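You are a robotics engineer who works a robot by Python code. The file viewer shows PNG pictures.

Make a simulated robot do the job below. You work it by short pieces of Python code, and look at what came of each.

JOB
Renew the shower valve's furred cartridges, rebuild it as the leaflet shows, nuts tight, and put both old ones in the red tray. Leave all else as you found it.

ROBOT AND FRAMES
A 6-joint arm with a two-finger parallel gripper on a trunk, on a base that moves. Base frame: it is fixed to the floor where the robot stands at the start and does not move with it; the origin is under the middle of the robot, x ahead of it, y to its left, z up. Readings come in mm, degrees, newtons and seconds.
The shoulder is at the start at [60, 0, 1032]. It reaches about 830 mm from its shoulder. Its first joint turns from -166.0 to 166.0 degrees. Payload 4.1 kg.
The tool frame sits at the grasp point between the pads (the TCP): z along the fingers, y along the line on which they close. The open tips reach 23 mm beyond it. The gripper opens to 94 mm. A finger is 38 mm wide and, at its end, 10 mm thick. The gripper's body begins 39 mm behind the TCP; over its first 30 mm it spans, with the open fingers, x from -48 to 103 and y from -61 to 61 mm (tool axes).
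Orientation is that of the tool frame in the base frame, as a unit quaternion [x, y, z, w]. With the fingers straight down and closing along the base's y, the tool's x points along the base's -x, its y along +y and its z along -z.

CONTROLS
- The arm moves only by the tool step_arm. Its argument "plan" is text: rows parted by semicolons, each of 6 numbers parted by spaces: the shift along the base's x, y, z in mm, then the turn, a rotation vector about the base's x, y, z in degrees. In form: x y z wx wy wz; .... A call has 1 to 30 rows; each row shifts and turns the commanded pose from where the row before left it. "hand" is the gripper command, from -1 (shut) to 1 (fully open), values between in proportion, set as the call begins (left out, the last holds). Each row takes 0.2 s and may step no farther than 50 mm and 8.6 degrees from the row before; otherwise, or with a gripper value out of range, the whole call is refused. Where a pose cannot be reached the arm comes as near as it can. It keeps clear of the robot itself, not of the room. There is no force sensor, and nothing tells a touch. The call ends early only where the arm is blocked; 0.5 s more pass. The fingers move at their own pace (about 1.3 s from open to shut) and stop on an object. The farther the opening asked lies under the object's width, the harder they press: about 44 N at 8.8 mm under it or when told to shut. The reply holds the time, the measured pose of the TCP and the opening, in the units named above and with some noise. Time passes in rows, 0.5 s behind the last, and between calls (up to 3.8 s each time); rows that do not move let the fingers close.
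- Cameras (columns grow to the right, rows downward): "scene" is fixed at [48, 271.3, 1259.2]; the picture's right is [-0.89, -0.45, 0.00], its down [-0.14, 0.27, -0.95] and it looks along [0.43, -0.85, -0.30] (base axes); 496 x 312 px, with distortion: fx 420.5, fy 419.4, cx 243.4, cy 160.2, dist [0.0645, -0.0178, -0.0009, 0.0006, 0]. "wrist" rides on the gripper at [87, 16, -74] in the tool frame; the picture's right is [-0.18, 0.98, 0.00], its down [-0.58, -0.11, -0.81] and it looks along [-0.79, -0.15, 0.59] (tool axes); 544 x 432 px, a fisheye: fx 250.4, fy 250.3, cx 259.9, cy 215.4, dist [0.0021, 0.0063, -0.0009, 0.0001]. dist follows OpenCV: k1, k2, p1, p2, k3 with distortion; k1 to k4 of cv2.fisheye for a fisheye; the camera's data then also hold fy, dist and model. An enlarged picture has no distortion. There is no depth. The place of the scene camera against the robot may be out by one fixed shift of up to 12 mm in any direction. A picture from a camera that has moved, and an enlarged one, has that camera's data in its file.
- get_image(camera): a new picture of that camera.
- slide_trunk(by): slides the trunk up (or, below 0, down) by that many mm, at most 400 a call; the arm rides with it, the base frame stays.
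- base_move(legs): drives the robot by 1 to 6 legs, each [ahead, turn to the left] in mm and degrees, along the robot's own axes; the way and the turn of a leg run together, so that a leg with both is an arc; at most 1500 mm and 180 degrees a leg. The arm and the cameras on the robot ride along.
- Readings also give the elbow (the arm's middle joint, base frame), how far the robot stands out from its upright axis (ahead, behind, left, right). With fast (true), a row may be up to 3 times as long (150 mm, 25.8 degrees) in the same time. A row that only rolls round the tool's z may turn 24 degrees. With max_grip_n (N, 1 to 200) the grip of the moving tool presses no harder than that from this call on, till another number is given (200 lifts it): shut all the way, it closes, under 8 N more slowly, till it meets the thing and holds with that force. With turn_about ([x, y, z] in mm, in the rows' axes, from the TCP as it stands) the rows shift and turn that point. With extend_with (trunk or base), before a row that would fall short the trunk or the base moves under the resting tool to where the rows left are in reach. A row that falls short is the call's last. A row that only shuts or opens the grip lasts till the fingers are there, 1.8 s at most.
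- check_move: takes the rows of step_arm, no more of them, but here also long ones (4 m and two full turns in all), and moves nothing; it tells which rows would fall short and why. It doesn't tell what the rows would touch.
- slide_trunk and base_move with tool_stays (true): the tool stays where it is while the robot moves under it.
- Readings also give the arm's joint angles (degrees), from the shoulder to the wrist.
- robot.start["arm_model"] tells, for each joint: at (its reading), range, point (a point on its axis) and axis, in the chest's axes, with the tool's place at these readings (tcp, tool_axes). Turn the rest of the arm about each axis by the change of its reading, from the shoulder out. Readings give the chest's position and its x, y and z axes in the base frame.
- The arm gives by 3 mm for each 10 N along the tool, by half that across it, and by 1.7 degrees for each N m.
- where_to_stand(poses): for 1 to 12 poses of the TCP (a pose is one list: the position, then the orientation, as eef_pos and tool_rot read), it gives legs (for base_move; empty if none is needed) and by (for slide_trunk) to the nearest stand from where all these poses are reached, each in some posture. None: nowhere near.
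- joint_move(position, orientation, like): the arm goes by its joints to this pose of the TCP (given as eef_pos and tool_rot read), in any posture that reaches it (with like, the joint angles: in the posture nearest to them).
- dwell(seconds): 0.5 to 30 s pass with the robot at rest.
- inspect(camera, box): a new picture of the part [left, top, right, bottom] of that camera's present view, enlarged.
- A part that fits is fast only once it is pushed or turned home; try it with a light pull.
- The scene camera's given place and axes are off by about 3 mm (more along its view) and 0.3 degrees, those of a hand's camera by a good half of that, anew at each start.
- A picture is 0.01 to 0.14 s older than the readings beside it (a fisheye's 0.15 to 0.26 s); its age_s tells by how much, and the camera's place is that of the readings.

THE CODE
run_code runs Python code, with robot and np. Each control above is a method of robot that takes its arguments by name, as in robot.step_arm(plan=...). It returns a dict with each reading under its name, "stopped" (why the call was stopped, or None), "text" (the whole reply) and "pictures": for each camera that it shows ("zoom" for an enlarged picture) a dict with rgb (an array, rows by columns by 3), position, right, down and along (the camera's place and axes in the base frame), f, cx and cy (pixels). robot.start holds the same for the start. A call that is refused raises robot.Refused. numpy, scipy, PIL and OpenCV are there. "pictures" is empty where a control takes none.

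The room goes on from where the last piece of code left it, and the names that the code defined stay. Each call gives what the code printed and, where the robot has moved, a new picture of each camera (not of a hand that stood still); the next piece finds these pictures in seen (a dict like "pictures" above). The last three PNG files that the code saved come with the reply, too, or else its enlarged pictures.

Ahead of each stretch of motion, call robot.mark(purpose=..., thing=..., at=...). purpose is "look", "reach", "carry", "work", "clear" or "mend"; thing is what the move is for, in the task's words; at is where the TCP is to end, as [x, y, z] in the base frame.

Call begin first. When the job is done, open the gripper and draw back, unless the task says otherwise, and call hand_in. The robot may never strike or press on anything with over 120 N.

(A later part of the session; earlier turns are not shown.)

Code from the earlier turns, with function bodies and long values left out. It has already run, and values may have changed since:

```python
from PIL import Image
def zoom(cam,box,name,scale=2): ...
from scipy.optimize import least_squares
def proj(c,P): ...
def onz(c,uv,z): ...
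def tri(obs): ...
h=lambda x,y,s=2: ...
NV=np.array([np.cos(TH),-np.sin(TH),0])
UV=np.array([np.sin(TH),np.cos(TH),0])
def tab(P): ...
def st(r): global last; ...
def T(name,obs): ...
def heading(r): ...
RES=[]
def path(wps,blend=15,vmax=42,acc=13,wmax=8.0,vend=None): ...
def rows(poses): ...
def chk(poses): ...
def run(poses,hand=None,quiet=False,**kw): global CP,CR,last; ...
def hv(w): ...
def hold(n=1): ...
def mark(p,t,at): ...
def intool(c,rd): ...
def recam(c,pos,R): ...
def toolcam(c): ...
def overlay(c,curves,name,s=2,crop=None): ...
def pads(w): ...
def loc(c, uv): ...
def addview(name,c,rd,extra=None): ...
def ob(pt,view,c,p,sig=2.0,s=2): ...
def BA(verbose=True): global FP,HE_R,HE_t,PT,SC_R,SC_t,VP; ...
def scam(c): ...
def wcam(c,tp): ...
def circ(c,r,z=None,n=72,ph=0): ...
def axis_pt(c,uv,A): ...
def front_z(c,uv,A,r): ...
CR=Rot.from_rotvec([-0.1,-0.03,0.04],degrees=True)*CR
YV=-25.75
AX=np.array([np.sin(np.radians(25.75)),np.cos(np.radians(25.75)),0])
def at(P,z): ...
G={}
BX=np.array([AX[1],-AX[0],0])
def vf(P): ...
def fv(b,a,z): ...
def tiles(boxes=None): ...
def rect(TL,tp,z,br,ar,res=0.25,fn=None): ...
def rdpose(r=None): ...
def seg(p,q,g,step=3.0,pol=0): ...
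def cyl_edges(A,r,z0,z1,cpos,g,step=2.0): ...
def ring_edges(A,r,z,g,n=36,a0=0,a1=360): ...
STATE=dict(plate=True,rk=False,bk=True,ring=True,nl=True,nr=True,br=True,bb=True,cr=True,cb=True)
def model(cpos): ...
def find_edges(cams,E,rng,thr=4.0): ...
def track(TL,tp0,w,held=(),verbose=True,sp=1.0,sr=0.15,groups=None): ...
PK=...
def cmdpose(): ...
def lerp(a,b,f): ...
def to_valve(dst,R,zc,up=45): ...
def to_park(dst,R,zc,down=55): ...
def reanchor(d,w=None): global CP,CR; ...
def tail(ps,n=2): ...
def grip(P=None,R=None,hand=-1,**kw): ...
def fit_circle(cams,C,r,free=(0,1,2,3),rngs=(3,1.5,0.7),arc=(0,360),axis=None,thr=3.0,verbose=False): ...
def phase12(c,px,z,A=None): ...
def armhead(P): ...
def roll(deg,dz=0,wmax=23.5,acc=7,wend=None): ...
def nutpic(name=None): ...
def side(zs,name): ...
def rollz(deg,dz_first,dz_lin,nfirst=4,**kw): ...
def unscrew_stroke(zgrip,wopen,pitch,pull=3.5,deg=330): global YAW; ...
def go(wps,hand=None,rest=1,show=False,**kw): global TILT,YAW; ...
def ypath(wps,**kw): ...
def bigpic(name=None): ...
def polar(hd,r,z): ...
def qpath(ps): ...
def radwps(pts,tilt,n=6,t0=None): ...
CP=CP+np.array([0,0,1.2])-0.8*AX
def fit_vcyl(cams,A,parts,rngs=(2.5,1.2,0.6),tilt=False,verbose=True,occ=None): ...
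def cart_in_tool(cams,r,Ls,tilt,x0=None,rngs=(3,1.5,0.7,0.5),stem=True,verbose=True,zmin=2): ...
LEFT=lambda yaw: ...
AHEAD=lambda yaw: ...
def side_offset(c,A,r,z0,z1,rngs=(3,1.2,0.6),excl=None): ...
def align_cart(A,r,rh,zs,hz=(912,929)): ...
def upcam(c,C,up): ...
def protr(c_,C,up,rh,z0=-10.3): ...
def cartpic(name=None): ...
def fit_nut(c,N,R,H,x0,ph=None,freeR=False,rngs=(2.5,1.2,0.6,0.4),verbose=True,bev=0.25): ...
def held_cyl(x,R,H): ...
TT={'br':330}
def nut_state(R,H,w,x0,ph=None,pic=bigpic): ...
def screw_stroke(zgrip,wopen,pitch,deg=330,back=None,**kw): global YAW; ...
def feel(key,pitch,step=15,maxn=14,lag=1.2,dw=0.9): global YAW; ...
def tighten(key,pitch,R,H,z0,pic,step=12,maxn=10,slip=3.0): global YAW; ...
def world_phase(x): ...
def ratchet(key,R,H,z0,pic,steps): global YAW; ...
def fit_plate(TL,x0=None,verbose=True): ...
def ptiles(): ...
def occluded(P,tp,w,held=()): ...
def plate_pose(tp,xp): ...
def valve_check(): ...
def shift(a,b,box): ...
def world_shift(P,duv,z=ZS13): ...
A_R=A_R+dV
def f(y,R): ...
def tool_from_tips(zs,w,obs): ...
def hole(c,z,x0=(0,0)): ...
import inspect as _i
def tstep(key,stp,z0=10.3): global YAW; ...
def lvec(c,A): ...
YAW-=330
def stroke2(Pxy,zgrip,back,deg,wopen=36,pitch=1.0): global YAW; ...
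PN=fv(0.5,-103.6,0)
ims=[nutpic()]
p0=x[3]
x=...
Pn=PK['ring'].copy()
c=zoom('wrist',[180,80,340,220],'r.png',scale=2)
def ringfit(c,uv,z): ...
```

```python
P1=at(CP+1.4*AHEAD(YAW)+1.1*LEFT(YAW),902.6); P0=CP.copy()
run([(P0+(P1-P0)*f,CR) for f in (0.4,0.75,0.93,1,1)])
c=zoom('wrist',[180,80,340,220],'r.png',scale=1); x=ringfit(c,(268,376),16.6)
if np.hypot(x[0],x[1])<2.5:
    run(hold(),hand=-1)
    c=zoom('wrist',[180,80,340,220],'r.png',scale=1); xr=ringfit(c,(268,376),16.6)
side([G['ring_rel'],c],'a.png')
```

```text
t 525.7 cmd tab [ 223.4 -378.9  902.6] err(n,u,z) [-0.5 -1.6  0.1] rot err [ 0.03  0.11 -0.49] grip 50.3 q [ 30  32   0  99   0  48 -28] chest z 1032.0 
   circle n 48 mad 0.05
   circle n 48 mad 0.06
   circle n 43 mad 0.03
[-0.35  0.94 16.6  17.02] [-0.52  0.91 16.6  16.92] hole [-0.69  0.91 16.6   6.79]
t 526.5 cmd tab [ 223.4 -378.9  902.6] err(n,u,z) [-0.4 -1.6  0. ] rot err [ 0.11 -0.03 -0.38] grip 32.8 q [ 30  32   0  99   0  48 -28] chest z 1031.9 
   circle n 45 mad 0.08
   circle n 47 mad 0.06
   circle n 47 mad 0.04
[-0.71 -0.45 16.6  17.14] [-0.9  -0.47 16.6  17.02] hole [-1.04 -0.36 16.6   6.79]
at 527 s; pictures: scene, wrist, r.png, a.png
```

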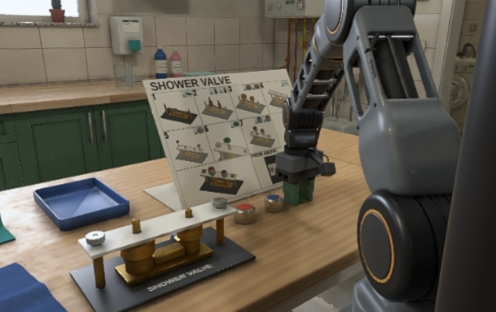

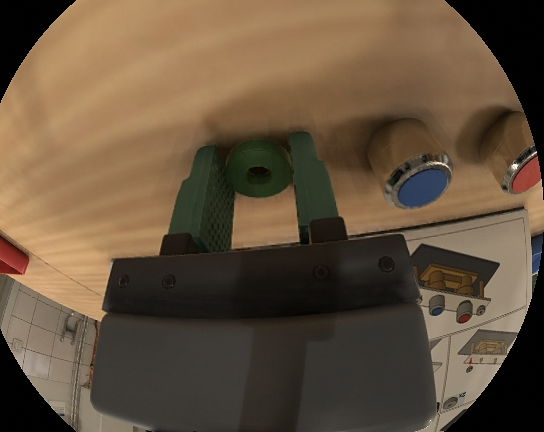

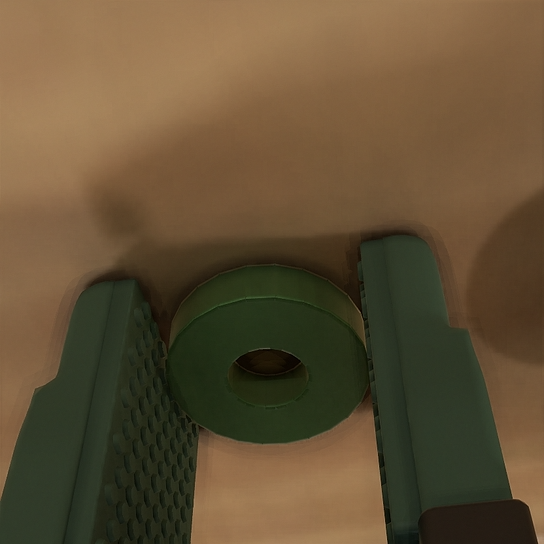

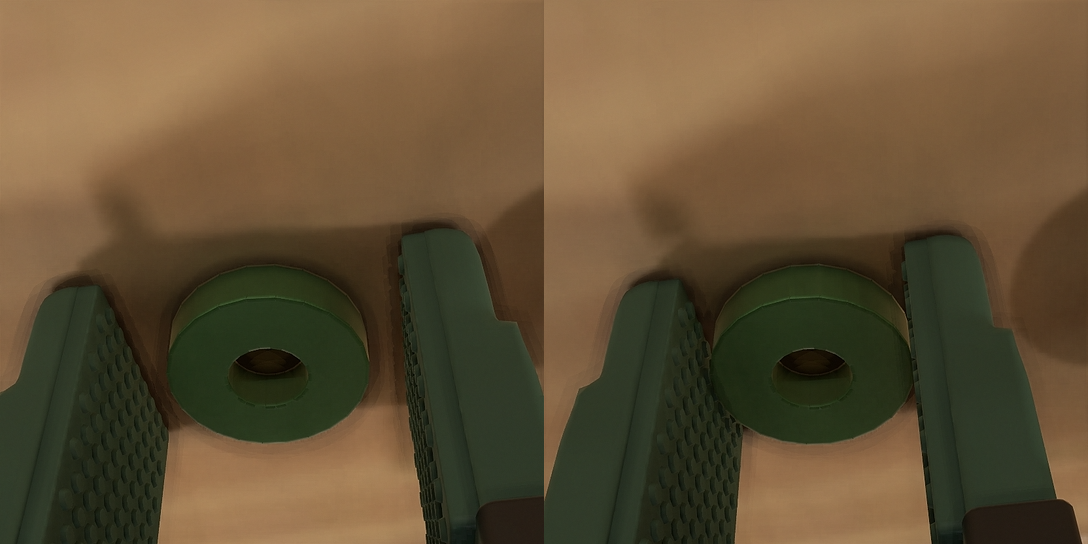

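```python
HR=[(np.array([-0.4,-0.35,16.1]),np.array([0,0,1.]),17.2,0,8)]
Pt=at(A_R-0.4*AHEAD(YV)+0.35*LEFT(YV)+1.3*AX+0.3*BX,1006.5)
mark('carry','green ring',at(Pt,982))
go([(at(CP,950),YV),(at(lerp(CP,Pt,0.45),1018),YV),(at(Pt,1024),YV),(Pt,YV)],rest=3,show=True)
TL=tiles(); tp=track(TL,rdpose(),last['grip_width'],held=HR,verbose=2,sp=1.5)
c=zoom('wrist',[180,80,340,220],'r.png',scale=2); xr=ringfit(c,(268,376),16.1)
s=zoom('scene',[100,175,170,245],'s.png',scale=2)
print(vf(A_R))
```

```text
[[73, -362, 909], [73, -362, 928], [71, -350, 954], [64, -313, 968], [58, -275, 982], [51, -236, 996], [44, -198, 1011], [37, -159, 1019], [29, -118, 1020], [22, -78, 1021], [15, -37, 1022], [8, 3, 1023], [2, 34, 1024], [0, 46, 1013], [0, 47, 1006]]
t 530.2 cmd tab [ 163.    32.1 1006.5] err(n,u,z) [ 1.7 -2.4  0. ] rot err [ 0.11 -0.03 -0.38] grip 32.8 q [-26  10   0 113   0  58  28] chest z 1031.9 
  track: valve frame [   0.51   44.22 1006.91] +- [0.2 0.2 0.2] | minus cmd (b,a,z) [ 0.88 -2.41  0.41] rot [ 0.28 -0.06 -0.31] | minus reading [-0.85 -0.06  0.41]
   {'bL': (22, -0.15, 0.02), 'bR': (22, -0.0, 0.06), 'pF': (40, -0.02, 0.06), 'pL': (9, 0.03, 0.0), 'pN': (77, -0.01, 0.02), 'pR': (4, 0.1, 0.01), 'qL': (9, 0.25, 0.03), 'qR': (7, -0.04, 0.03), 'txtA': (160, -0.01, 0.05), 'txtB': (104, 0.0, 0.02)}
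   circle n 48 mad 0.07
   circle n 46 mad 0.08
   circle n 40 mad 0.05
[-1.2  -0.38 16.1  16.46] [-0.99 -0.51 16.1  16.62] hole [-0.9  -0.61 16.1   7.1 ]
[ -0.27  44.98 972.57]
at 530 s; pictures: scene, wrist, r.png, s.png
```

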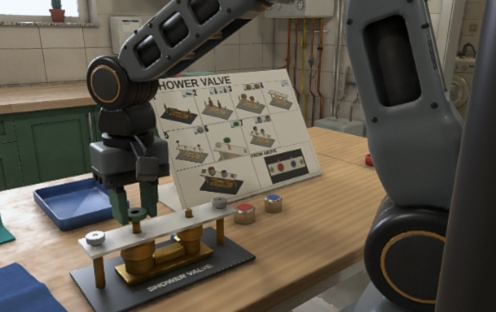

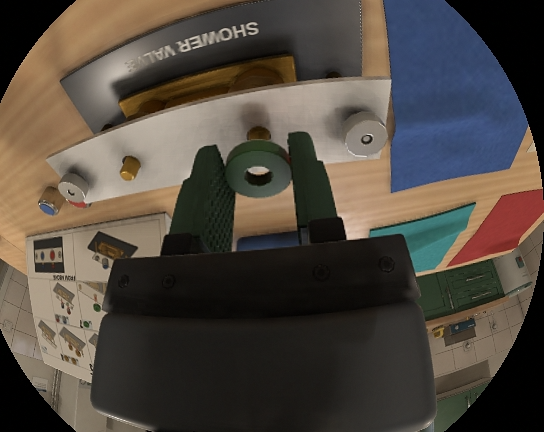

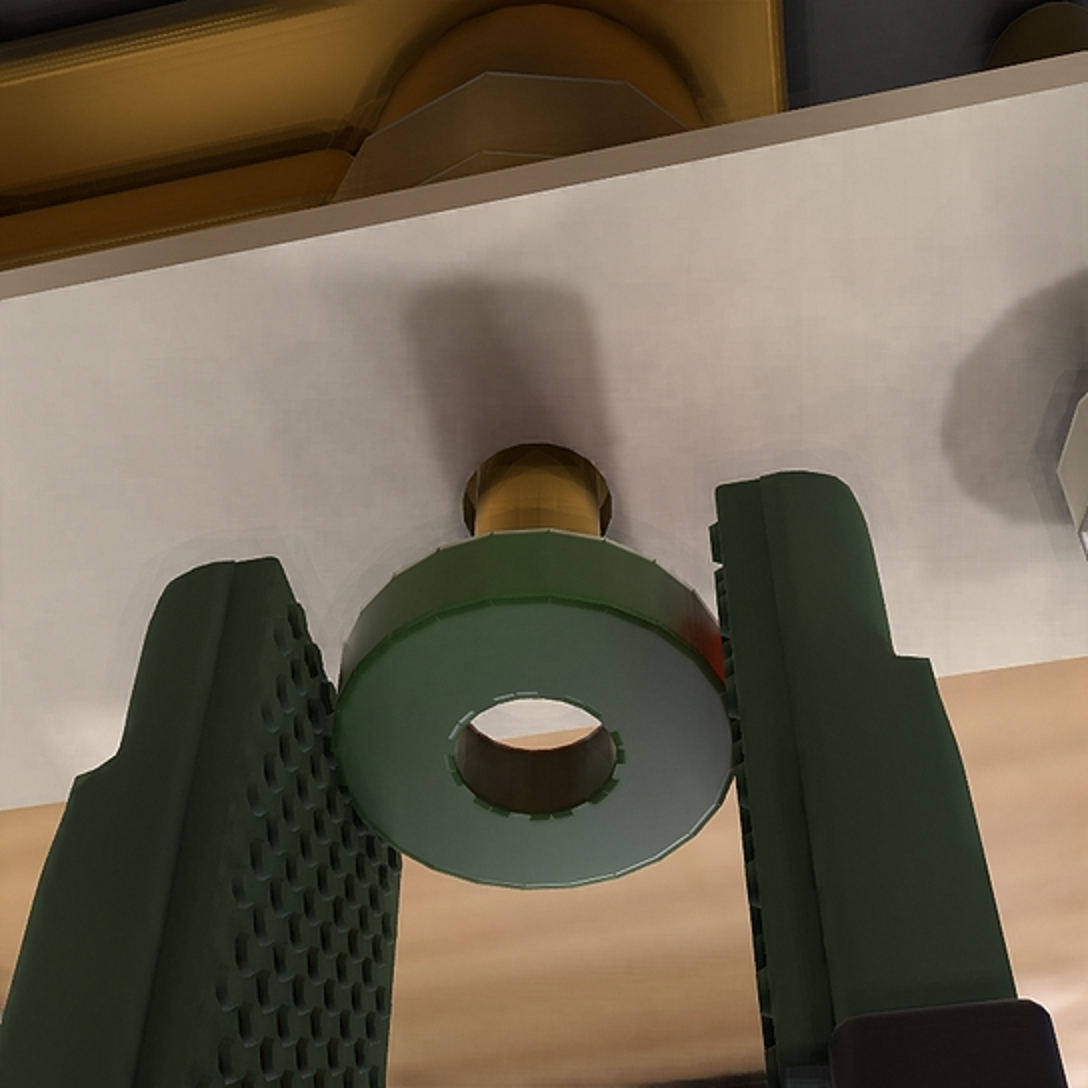

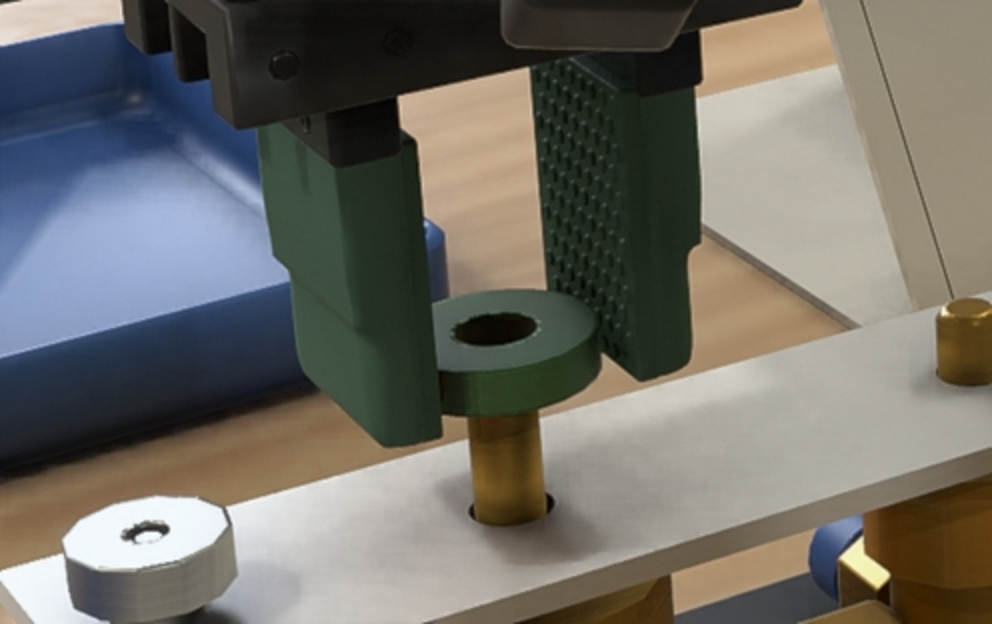

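```python
sc=scam(s); wc=wcam(c,tp)
print('scene hole',axis_pt(sc,h(496.5,328.5),A_R),'stem',axis_pt(sc,h(504.5,420),A_R),axis_pt(sc,h(509.5,505),A_R))
print('wrist hole',axis_pt(wc,h(535.5,755),A_R),'stem',axis_pt(wc,h(538.5,520),A_R))
Ph,res=tri([(sc,h(496.5,328.5)),(wc,h(535.5,755))]); print('hole',vf(Ph),res)
ls,lw=lvec(sc,A_R),lvec(wc,A_R); print('left vectors (b,a)',ls@BX,ls@AX,'|',lw@BX,lw@AX)
print(side_offset(sc,A_R,6.0,962,975))
print('by tool',vf(tp[0]+tp[1]@np.array([-0.5,-0.35,16.1])))
```

```text
scene hole (-0.21778699423451084, 991.5306277968642) stem (-0.2644128670838943, 974.7312689041335) (0.08819679662548345, 958.9326919145988)
wrist hole (-0.7463721021771279, 991.9134872751008) stem (-0.4487306412712865, 960.5046382556687)
hole [  0.64  44.21 990.97] [0.2, 0.2]
left vectors (b,a) 0.36436341569799646 0.9312568395995217 | 0.18472709472153068 0.982789855704536
(array([ 0.73,  0.68, -0.  ]), np.float64(-0.029118088174436067), np.float64(-0.43528233198753763), np.float64(-0.167358435330586), (19, 19), 0.04)
by tool [  0.99  43.94 990.81]
at 530 s; pictures: none, as the robot has not moved
```

```python
P1=CP-1.0*BX+0.4*AX
run([(at(P1,z),CR) for z in (1005.8,1004,1001.5,998.5,994.5,990,986,983.3,982,981.6,981.6)])
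c=zoom('wrist',[180,80,340,220],'r.png',scale=1); side([G['ring'],c],'a.png')
s=zoom('scene',[100,175,170,245],'s.png',scale=2)
```

```text
t 532.5 cmd tab [162.   32.5 981.6] err(n,u,z) [ 1.5 -3.   0.2] rot err [-0.05 -0.22 -0.49] grip 32.8 q [-26  12   0 115   0  53  29] chest z 1031.9
at 533 s; pictures: scene, wrist, r.png, a.png, s.png
```

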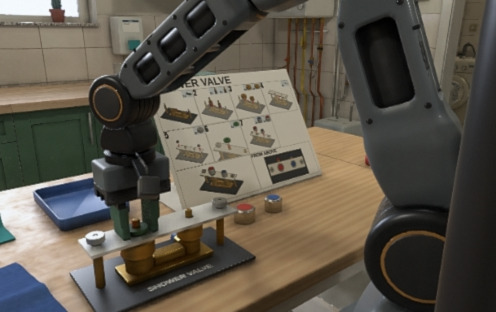

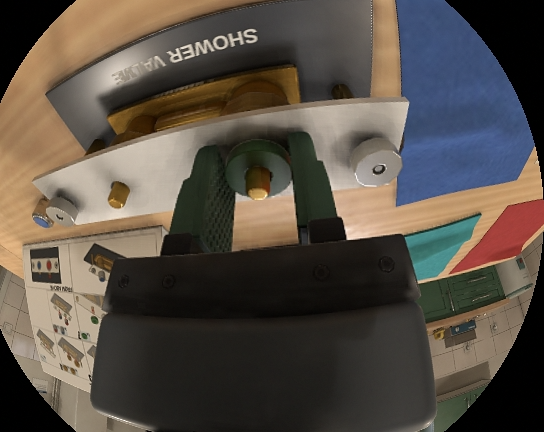

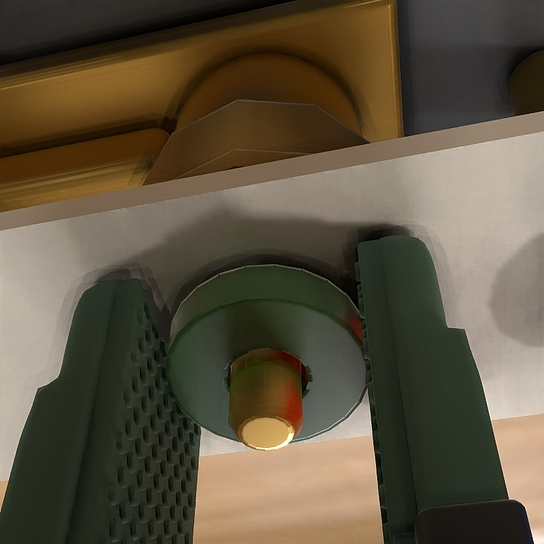

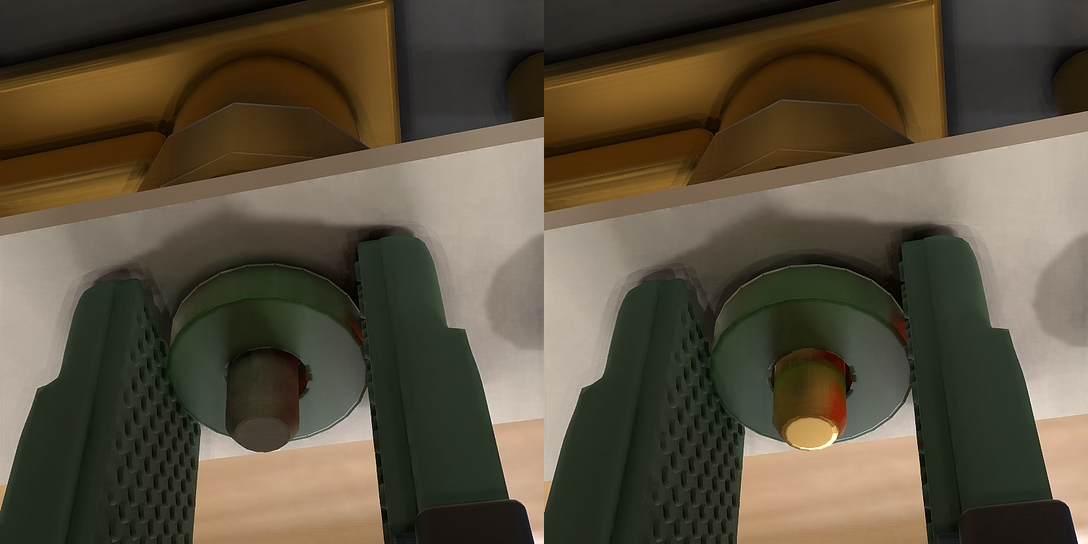

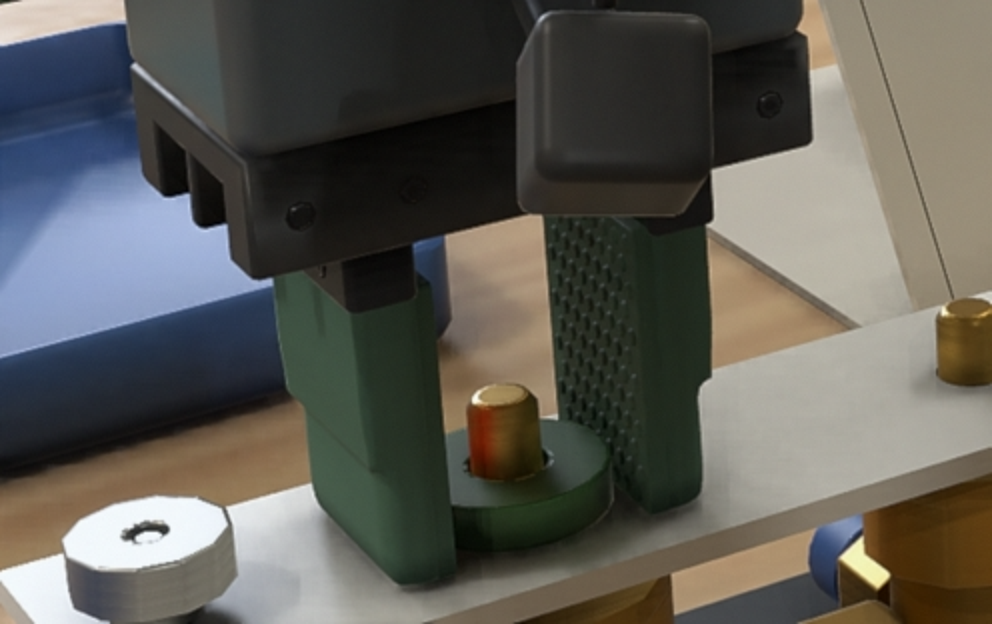

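```python
STATE['ring']=True
mark('clear','green ring',CP)
run(hold(),hand=hv(45),quiet=True)
Pn=PK['rk'].copy()
mark('reach','red knob',at(Pn,908.5))
go([(at(CP,1022),YV),(at(lerp(CP,Pn,0.75),1016),YV),(at(Pn,985),YV),(at(Pn,916),YV)],hand=hv(60),rest=3,show=True)
c=zoom('wrist',[150,70,390,260],'r.png',scale=2)
print([k for k in G]); side([G['rk'],c],'a.png')
print([ (r['t'],tab(r['cp']).round(1),np.round([r['e']@NV,r['e']@UV,r['e'][2]],1),r['g']) for r in RES if np.linalg.norm(r['cp'][:2]-Pn[:2])<5 or (r['t']<30 and np.linalg.norm(r['cp'][:2]-A_R[:2])<5)])
```

```text
[[-1, 47, 989], [-1, 47, 1009], [5, 23, 1021], [16, -17, 1020], [27, -58, 1019], [38, -99, 1017], [48, -139, 1016], [59, -177, 1000], [67, -208, 976], [67, -208, 943], [67, -208, 923], [67, -208, 916]]
t 536.4 cmd tab [ 222. -225.  916.] err(n,u,z) [ 1.   0.3 -0.9] rot err [-0.03 -0.11 -0.38] grip 59.8 q [ 11  23   0 112   0  45  -9] chest z 1031.9 
['rk_open', 'rk', 'rk_down', 'rk_rel', 'bk_open', 'bk', 'bk_down', 'bk_rel', 'ring_open', 'ring', 'ring_down', 'ring_rel', 'nr_open', 'nr', 'nr_rel', 'nl', 'nl_rel', 'plate', 'plate_up', 'plate_down', 'plate_rel', 'bb', 'bb_rel', 'br', 'br_rel', 'oldr', 'oldb']
[(13.7, array([163.9,  30.4, 996. ]), array([2.3, 1. , 0.1]), 60.2), (14.9, array([163.9,  30.4, 996. ]), array([2.2, 0.7, 1.3]), 42.9), (16.0, array([ 163.9,   30.4, 1006. ]), array([0.5, 0.8, 1.4]), 42.9), (19.1, array([ 222., -225.,  911.]), array([0.7, 0.7, 0.2]), 42.9), (19.9, array([ 222., -225.,  911.]), array([-0.6,  1.8,  1.8]), 56.1), (536.4, array([ 222., -225.,  916.]), array([ 1. ,  0.3, -0.9]), 59.8)]
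at 536 s; pictures: scene, wrist, r.png, a.png
```

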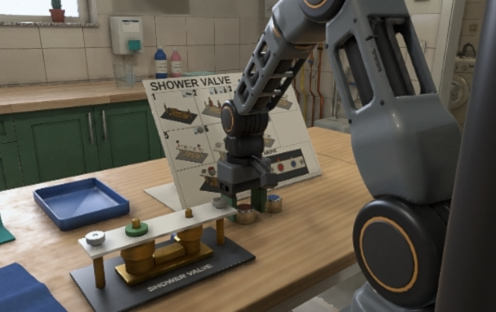

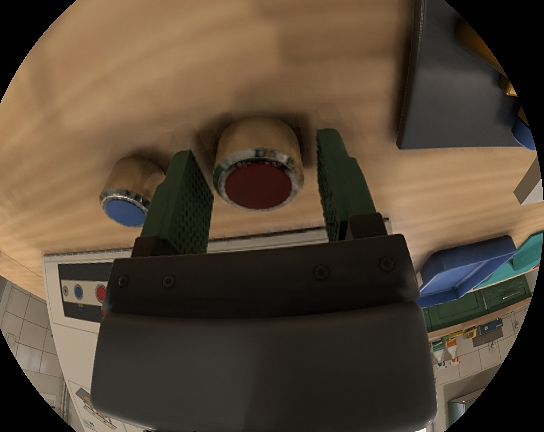

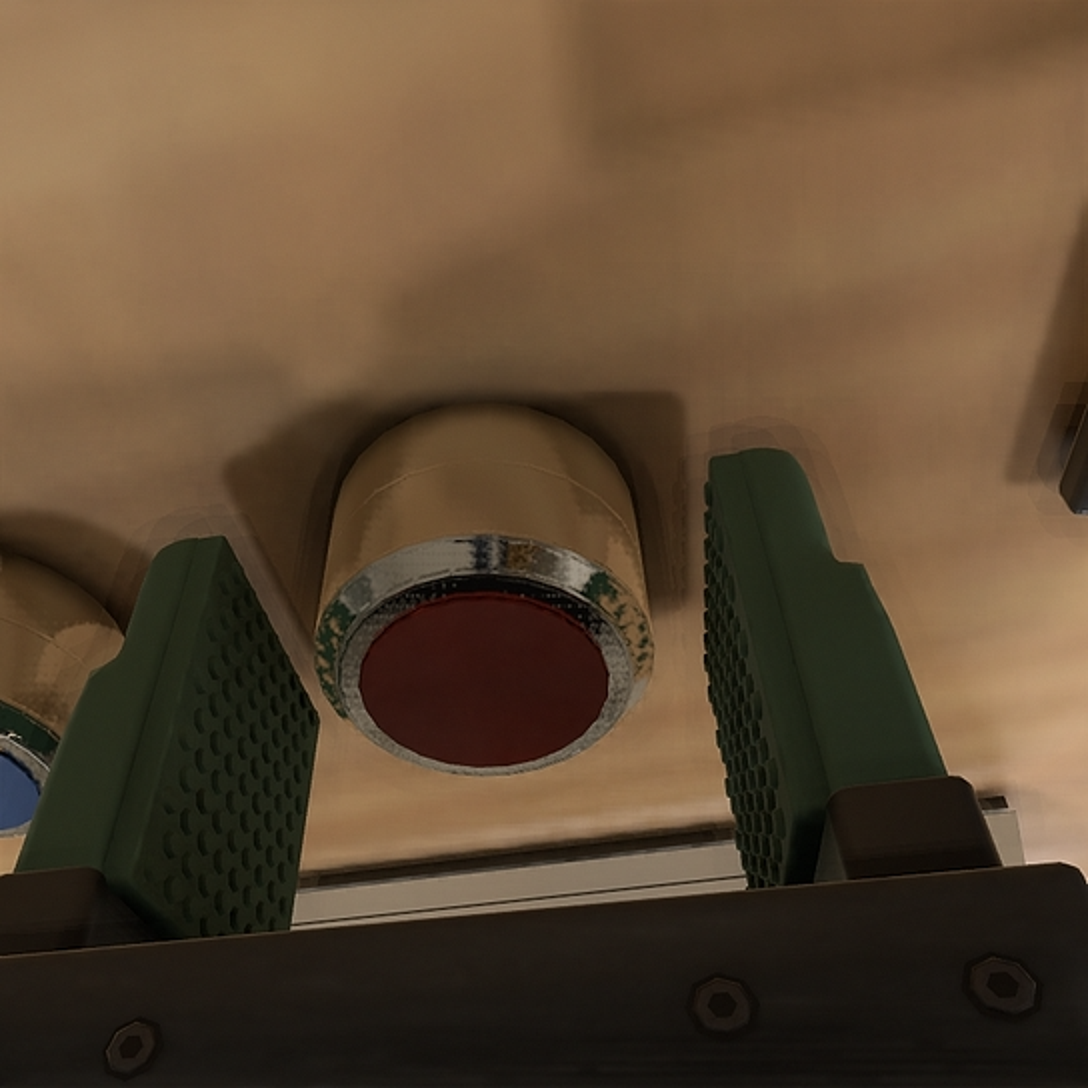

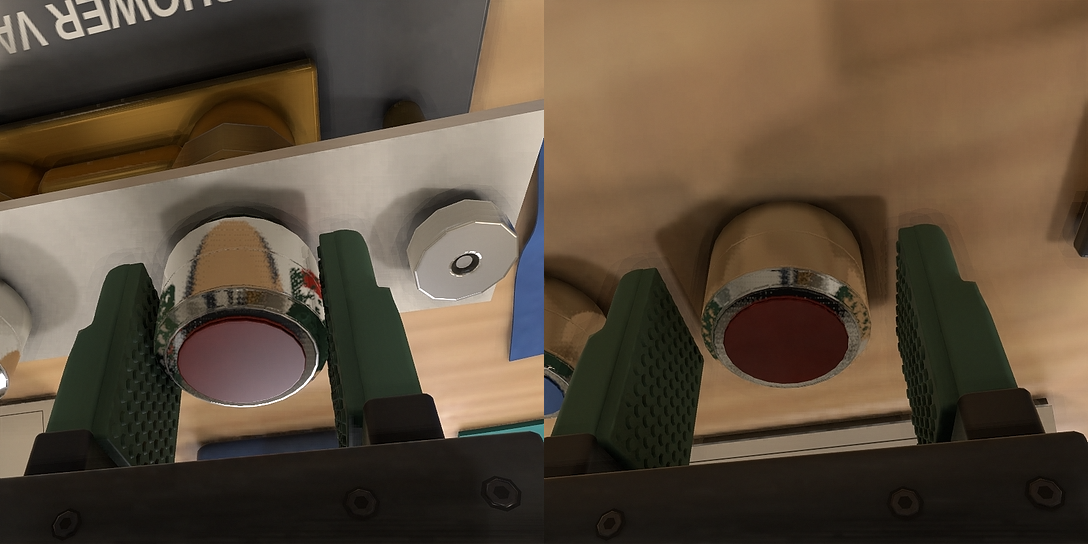

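```python
def capfit(c,uv,z,R,free=(0,1,2)):
    tc=toolcam(c); P=onz(tc,uv,z)
    x=fit_circle([tc],P,R,free=(0,1,3),rngs=(1.2,0.7,0.4),verbose=True)
    x2=fit_circle([tc],x[:3],R,free=(0,1,2),rngs=(0.8,0.4))
    print('fixed z',x.round(2),'free z',x2.round(2)); return x,x2
capfit(G['rk'],h(484,719),0.0,15.85)
capfit(G['rk_rel'],h(484,712),1.5,15.85)
capfit(c,h(484,678),last['eef_pos'][2]-909.5,15.85)
side([G['rk_down'],G['rk_rel']],'a.png')
```

```text
circle n 47 mad 0.06
fixed z [ 0.25 -0.32  0.   15.7 ] free z [-0.11 -0.5   0.28 15.85]
   circle n 42 mad 0.04
fixed z [ 2.27  0.23  1.5  15.64] free z [ 1.18  0.03  2.47 15.85]
   circle n 30 mad 0.09
fixed z [ 4.12  0.09  5.6  16.79] free z [ 6.59  0.32  3.78 15.85]
at 536 s; pictures: a.png
```

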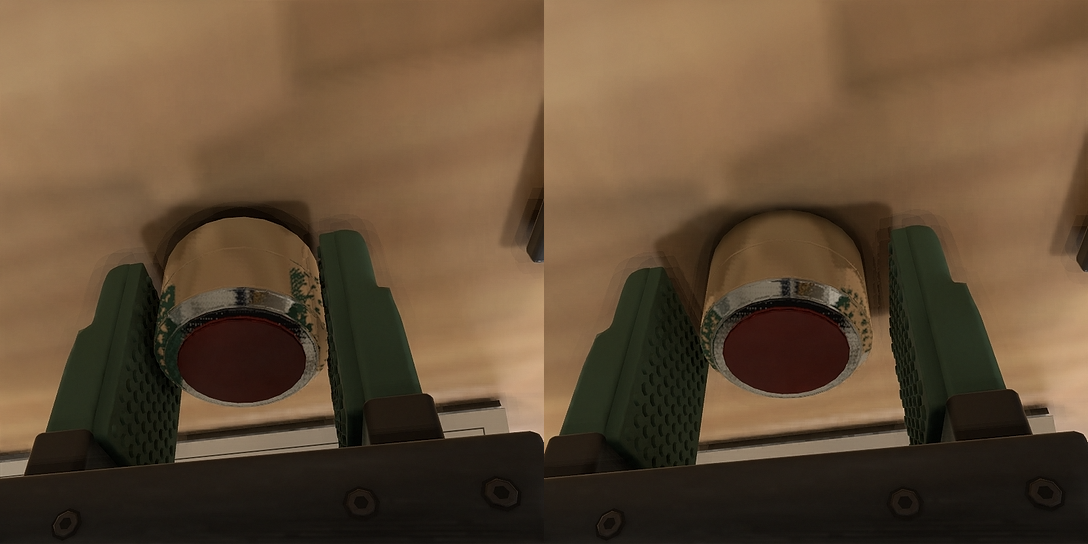

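```python
import cv2
def capseg(c,uv,col,R,z0=3.0):
    im=cv2.resize(c['rgb'],None,fx=3,fy=3,interpolation=cv2.INTER_CUBIC).astype(float); im=cv2.GaussianBlur(im,(0,0),1.5)
    r,g,b=im[...,0],im[...,1],im[...,2]; sm=r+g+b+6
    f=((r-g)/sm - 0.5*np.abs(g-b)/sm) if col=='r' else (b-r)/sm
    u,v=int(uv[0]*3),int(uv[1]*3); f0=np.median(f[v-20:v+20,u-20:u+20])
    n,lab=cv2.connectedComponents((f>f0*0.5).astype(np.uint8)); m=(lab==lab[v,u]).astype(np.uint8)
    m=cv2.morphologyEx(m,cv2.MORPH_OPEN,cv2.getStructuringElement(cv2.MORPH_ELLIPSE,(25,25)))
    ct=max(cv2.findContours(m,cv2.RETR_EXTERNAL,cv2.CHAIN_APPROX_NONE)[0],key=len)[:,0,:].astype(float)
    ct=(ct[::4]+0.5)/3-0.5; tc=toolcam(c); P=np.array([onz(tc,p,z0) for p in ct])
    s=least_squares(lambda x:np.linalg.norm(P[:,:2]-x[:2],axis=1)-x[2],[*P[:,:2].mean(0),R],loss='cauchy',f_scale=0.15); x=s.x
    C=np.r_[x[:2],z0]; o=tc['position']; C2=o+(C-o)*R/x[2]
    print('at z %.1f'%z0,x.round(2),'mad %.2f'%np.median(abs(s.fun)),'| by radius',C2.round(2)); return C,x[2],C2
capseg(G['rk_down'],(242,359),'r',15.85,0.0)
capseg(G['rk_rel'],(242,350),'r',15.85,2.5)
capseg(c,(242,339),'r',15.85,6.0)
```

```text
at z 0.0 [ 1.32 -0.03 16.44] mad 0.20 | by radius [ 4.35  0.57 -2.59]
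at z 2.5 [ 1.35  0.07 15.77] mad 0.14 | by radius [ 0.94 -0.01  2.86]
at z 6.0 [ 1.76  0.19 16.02] mad 0.20 | by radius [2.67 0.36 5.16]
at 536 s; pictures: none, as the robot has not moved
```

```python
P1=at(CP-2.2*AHEAD(YAW)+0.5*LEFT(YAW),909.0); P0=CP.copy()
run([(P0+(P1-P0)*f,CR) for f in (0.45,0.85,1,1)])
c=zoom('wrist',[150,70,390,260],'r.png',scale=1); C,_,_=capseg(c,(242,357),'r',15.85,0.0)
if np.hypot(C[0]-1.0,C[1])<2.5:
    run(hold(),hand=-1)
    c=zoom('wrist',[150,70,390,260],'r.png',scale=1); capseg(c,(242,357),'r',15.85,0.0)
side([G['rk_down'],c],'a.png')
```

```text
t 537.3 cmd tab [ 219.8 -224.4  909. ] err(n,u,z) [-0.5 -1.9  0.2] rot err [-0.03 -0.11 -0.38] grip 59.8 q [ 11  23   0 113   0  44  -9] chest z 1031.9 
at z 0.0 [-0.09  1.22 15.69] mad 0.15 | by radius [-0.97  1.06  0.74]
t 538.5 cmd tab [ 219.8 -224.4  909. ] err(n,u,z) [-0.6 -1.8  0.3] rot err [-0.03 -0.11 -0.38] grip 42.9 q [ 11  23   0 113   0  44  -9] chest z 1031.9 
at z 0.0 [-0.9   0.04 16.04] mad 0.19 | by radius [ 0.13  0.23 -0.86]
at 539 s; pictures: scene, wrist, r.png, a.png
```

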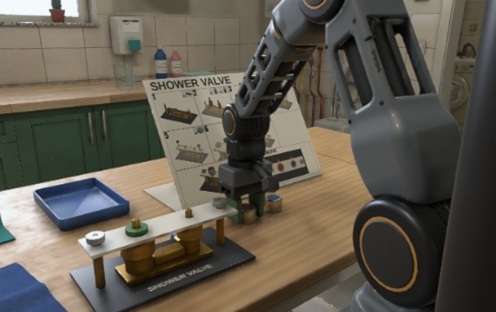

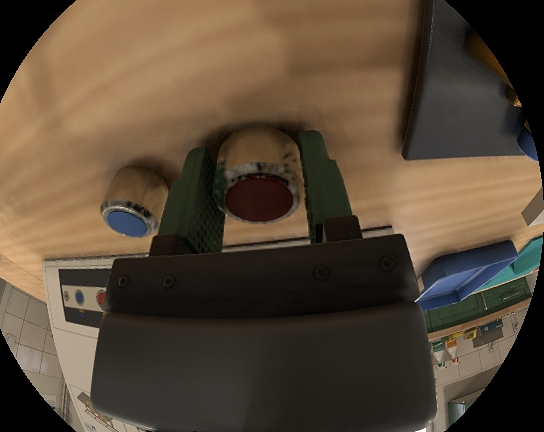

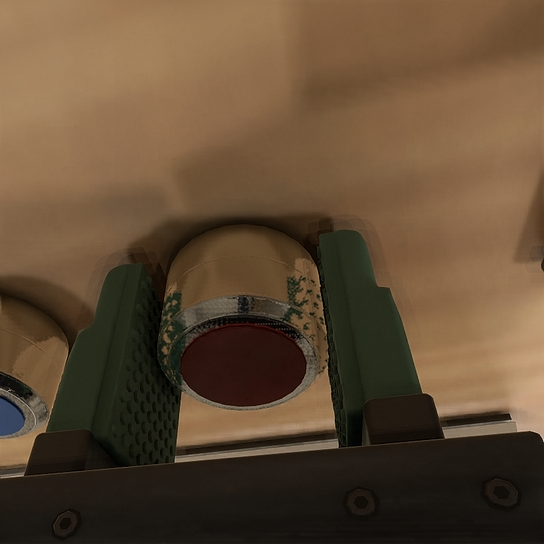

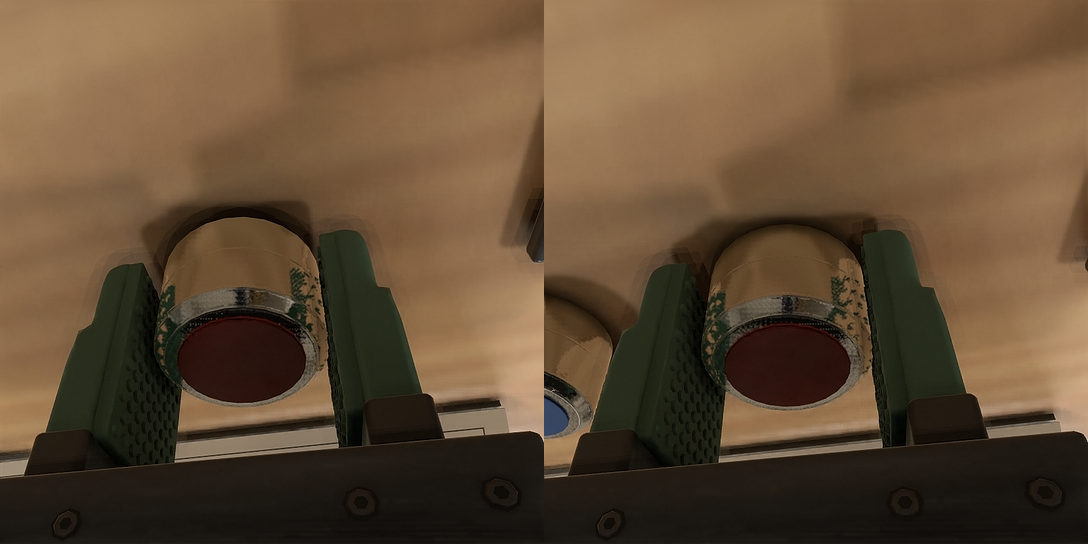

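```python
HK=[(np.array([-1.2,0,0.]),np.array([0,0,1.]),22.3,-0.5,31)]
Pt=at(A_R-1.2*AHEAD(YV)+1.9*AX-0.3*BX,1014.0)
mark('carry','red knob',at(Pt,996))
go([(at(CP,1005),YV),(at(lerp(CP,Pt,0.25),1030),YV),(at(Pt,1032),YV),(Pt,YV)],rest=3,show=True)
TL=tiles(); tp=track(TL,rdpose(),last['grip_width'],held=HK,verbose=2,sp=1.5)
c=zoom('wrist',[150,70,390,260],'r.png',scale=2); capseg(c,(242,362),'r',15.85,0.0); xk,xk2=capfit(c,h(487,722),0.0,15.85)
s=zoom('scene',[100,170,170,240],'s.png',scale=2)
print(vf(A_R))
```

```text
[[65, -208, 916], [65, -208, 936], [65, -208, 969], [62, -199, 1008], [53, -161, 1023], [42, -121, 1030], [31, -80, 1031], [21, -39, 1031], [10, 1, 1032], [2, 33, 1032], [-2, 47, 1021], [-2, 47, 1014]]
t 541.6 cmd tab [ 161.6   32.4 1014. ] err(n,u,z) [-0.3 -2.2  0.2] rot err [-0.03 -0.11 -0.38] grip 42.9 q [-27   9   0 113   0  59  29] chest z 1031.9 
  track: valve frame [  -2.59   44.43 1014.57] +- [0.2 0.2 0.2] | minus cmd (b,a,z) [-0.83 -2.45  0.57] rot [ 0.18 -0.16 -0.32] | minus reading [-0.56 -0.21  0.37]
   {'bL': (22, -0.2, 0.02), 'bR': (22, -0.01, 0.04), 'pF': (35, -0.03, 0.03), 'pL': (10, -0.0, 0.0), 'pN': (80, -0.01, 0.03), 'pR': (6, 0.13, 0.01), 'qL': (9, 0.3, 0.03), 'qR': (7, -0.07, 0.04), 'txtA': (160, -0.04, 0.08), 'txtB': (104, -0.0, 0.02)}
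at z 0.0 [-0.61 -0.39 16.39] mad 0.30 | by radius [ 2.23  0.17 -2.38]
   circle n 34 mad 0.10
fixed z [ 0.46  0.17  0.   17.04] free z [-1.62 -0.25  0.38 15.85]
[ -0.27  44.98 972.57]
at 542 s; pictures: scene, wrist, r.png, s.png
```

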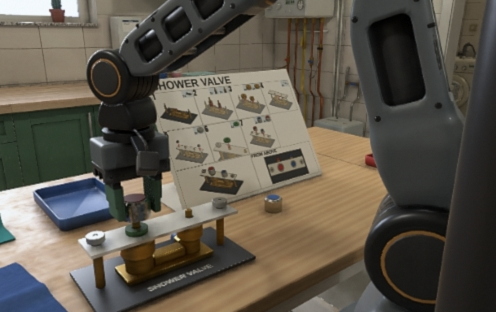

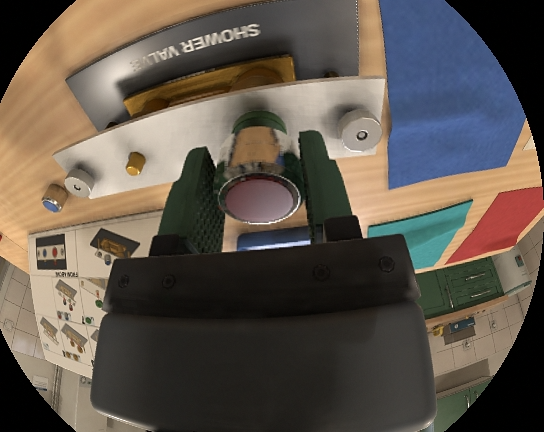

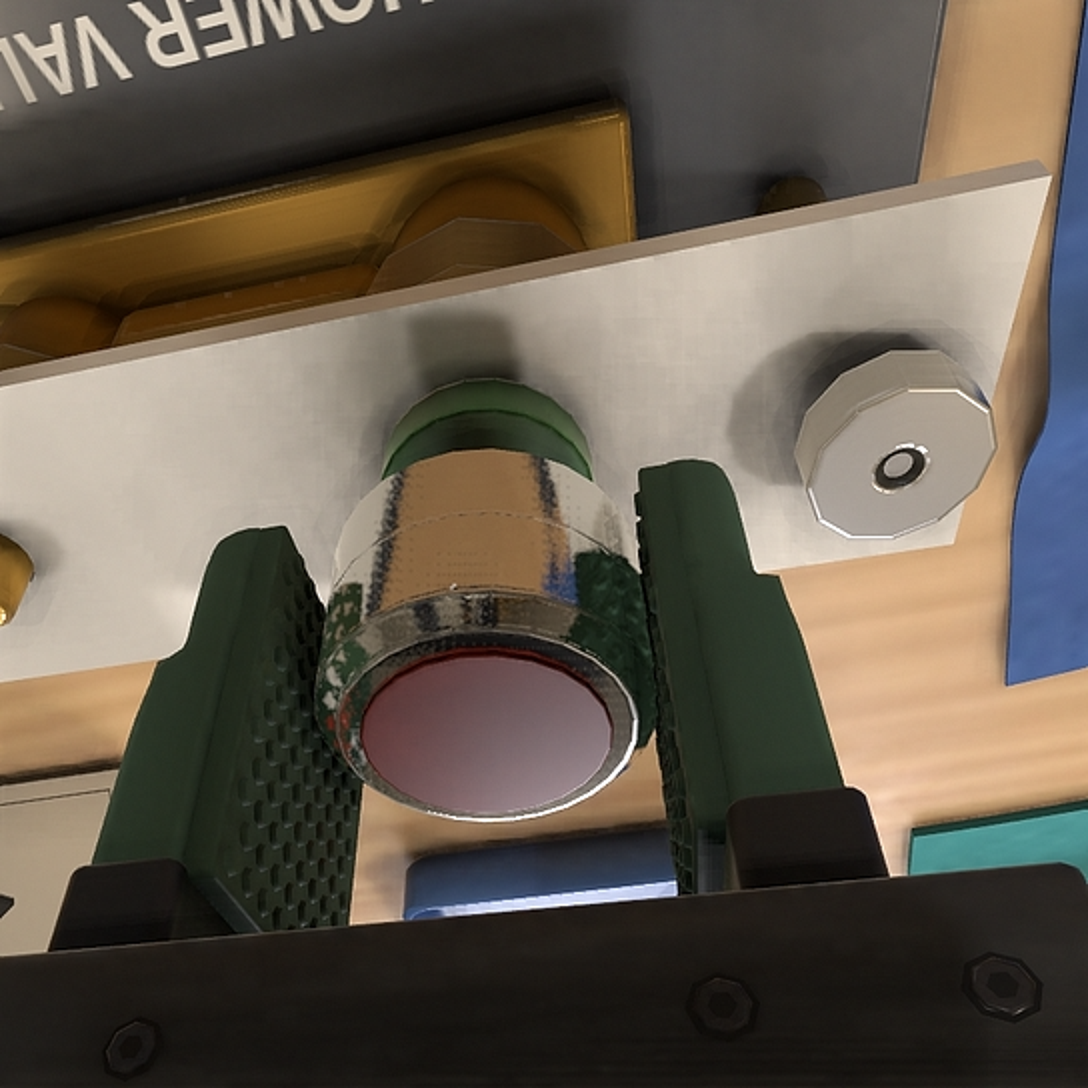

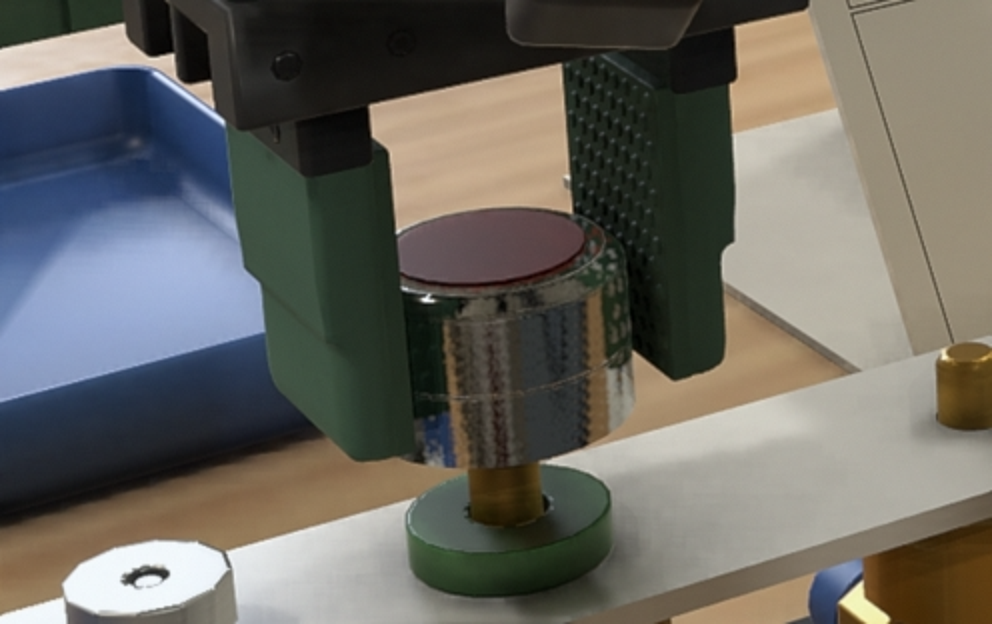

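```python
sc=scam(s); wc=wcam(c,tp)
C0=tp[0]+tp[1]@np.array([-1.6,-0.25,0.4]); print('by tool',vf(C0))
x=fit_circle([sc,wc],C0,15.85,free=(0,1,2),rngs=(1.0,0.6,0.4),verbose=True); print('joint',vf(x[:3]),x[3])
x=fit_circle([sc,wc],x[:3],15.85,free=(0,1,2,3),rngs=(0.6,0.4),verbose=True); print('joint',vf(x[:3]),x[3])
print(side_offset(sc,A_R,6.0,967.5,974))
print('ls',lvec(sc,A_R)@BX,lvec(sc,A_R)@AX)
def overlay(c,circles,name,scale=2):
    im=Image.fromarray(c['rgb']); im=im.resize((im.width*scale,im.height*scale),Image.BICUBIC); from PIL import ImageDraw; d=ImageDraw.Draw(im)
    for C,R in circles:
        a=np.linspace(0,2*np.pi,60); P=C+R*np.stack([np.cos(a),np.sin(a),0*a],1)
        for p in P:
            u,v=(np.array(proj(c,p)).ravel()[:2]+0.5)*scale-0.5; d.ellipse([u-1,v-1,u+1,v+1],fill=(0,255,255))
    im.save(name)
cir=[(x[:3],15.85),(x[:3]-[0,0,30.5],22),(x[:3]-[0,0,18.5],22)]
overlay(sc,cir,'s.png'); overlay(wc,cir,'r.png')
```

```text
by tool [  -0.99   44.18 1014.17]
   circle n 82 mad 0.13
joint [  -0.4    44.07 1014.68] 15.85
   circle n 77 mad 0.08
joint [   0.09   44.18 1014.5 ] 16.101689402785023
(array([ 0.73,  0.68, -0.  ]), np.float64(0.04910677121024412), np.float64(0.8874830773381018), np.float64(-0.26870792112122016), (8, 9), 0.03)
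ls 0.36436341569799646 0.9312568395995217
at 542 s; pictures: s.png, r.png
```

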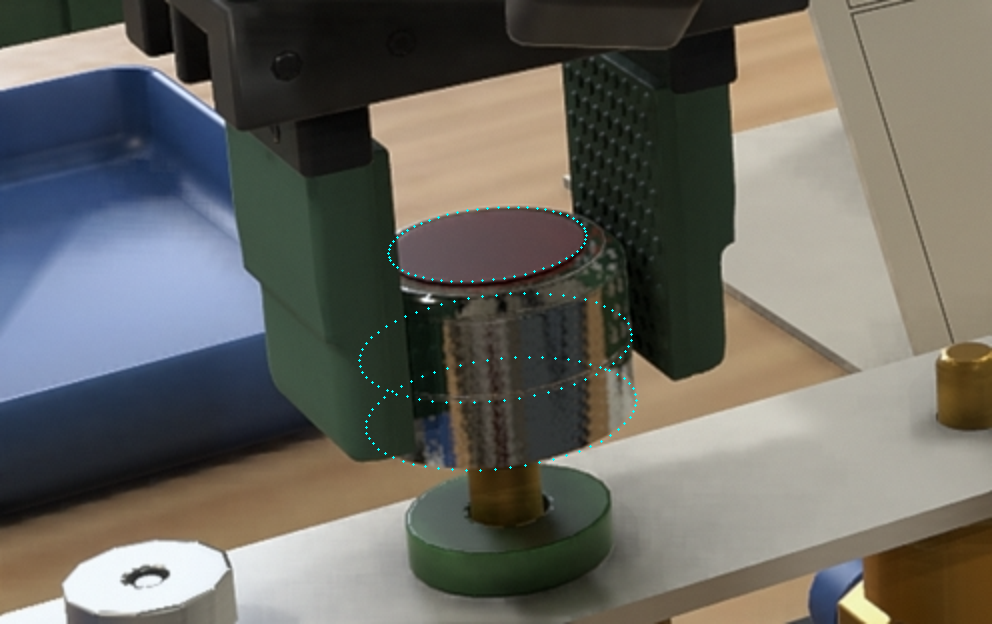

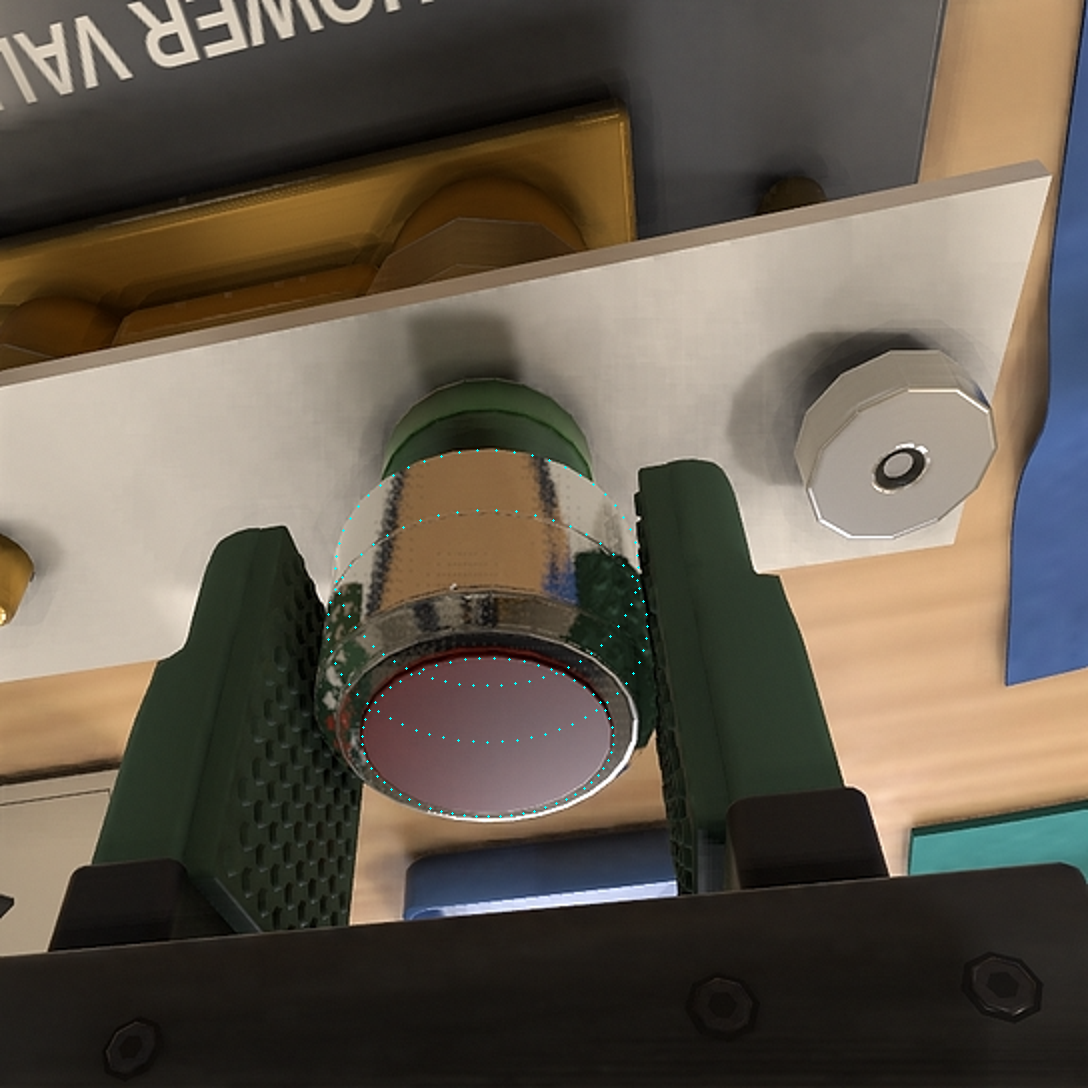

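```python
P1=CP+0.7*AX
run([(at(P1,z),CR) for z in (1013.3,1011.5,1009.3,1007,1004.3,1001.5,999,997.3,996.4,996.4)])
c=zoom('wrist',[150,70,390,260],'r.png',scale=1); side([G['rk'],c],'a.png')
s=zoom('scene',[100,170,170,240],'s.png',scale=2)
sc=scam(s); x=fit_circle([sc],at(A_R,997.3),16.0,free=(2,),rngs=(3,1.5,0.6),verbose=True); print(vf(x[:3]))
```

```text
t 543.7 cmd tab [161.6  33.1 996.4] err(n,u,z) [ 0.6 -1.9  2.6] rot err [-0.19 -0.31 -0.49] grip 42.9 q [-27  10   0 114   0  56  29] chest z 1032.0 
   circle n 38 mad 0.15
[ -0.27  44.98 998.86]
at 544 s; pictures: scene, wrist, r.png, a.png, s.png
```

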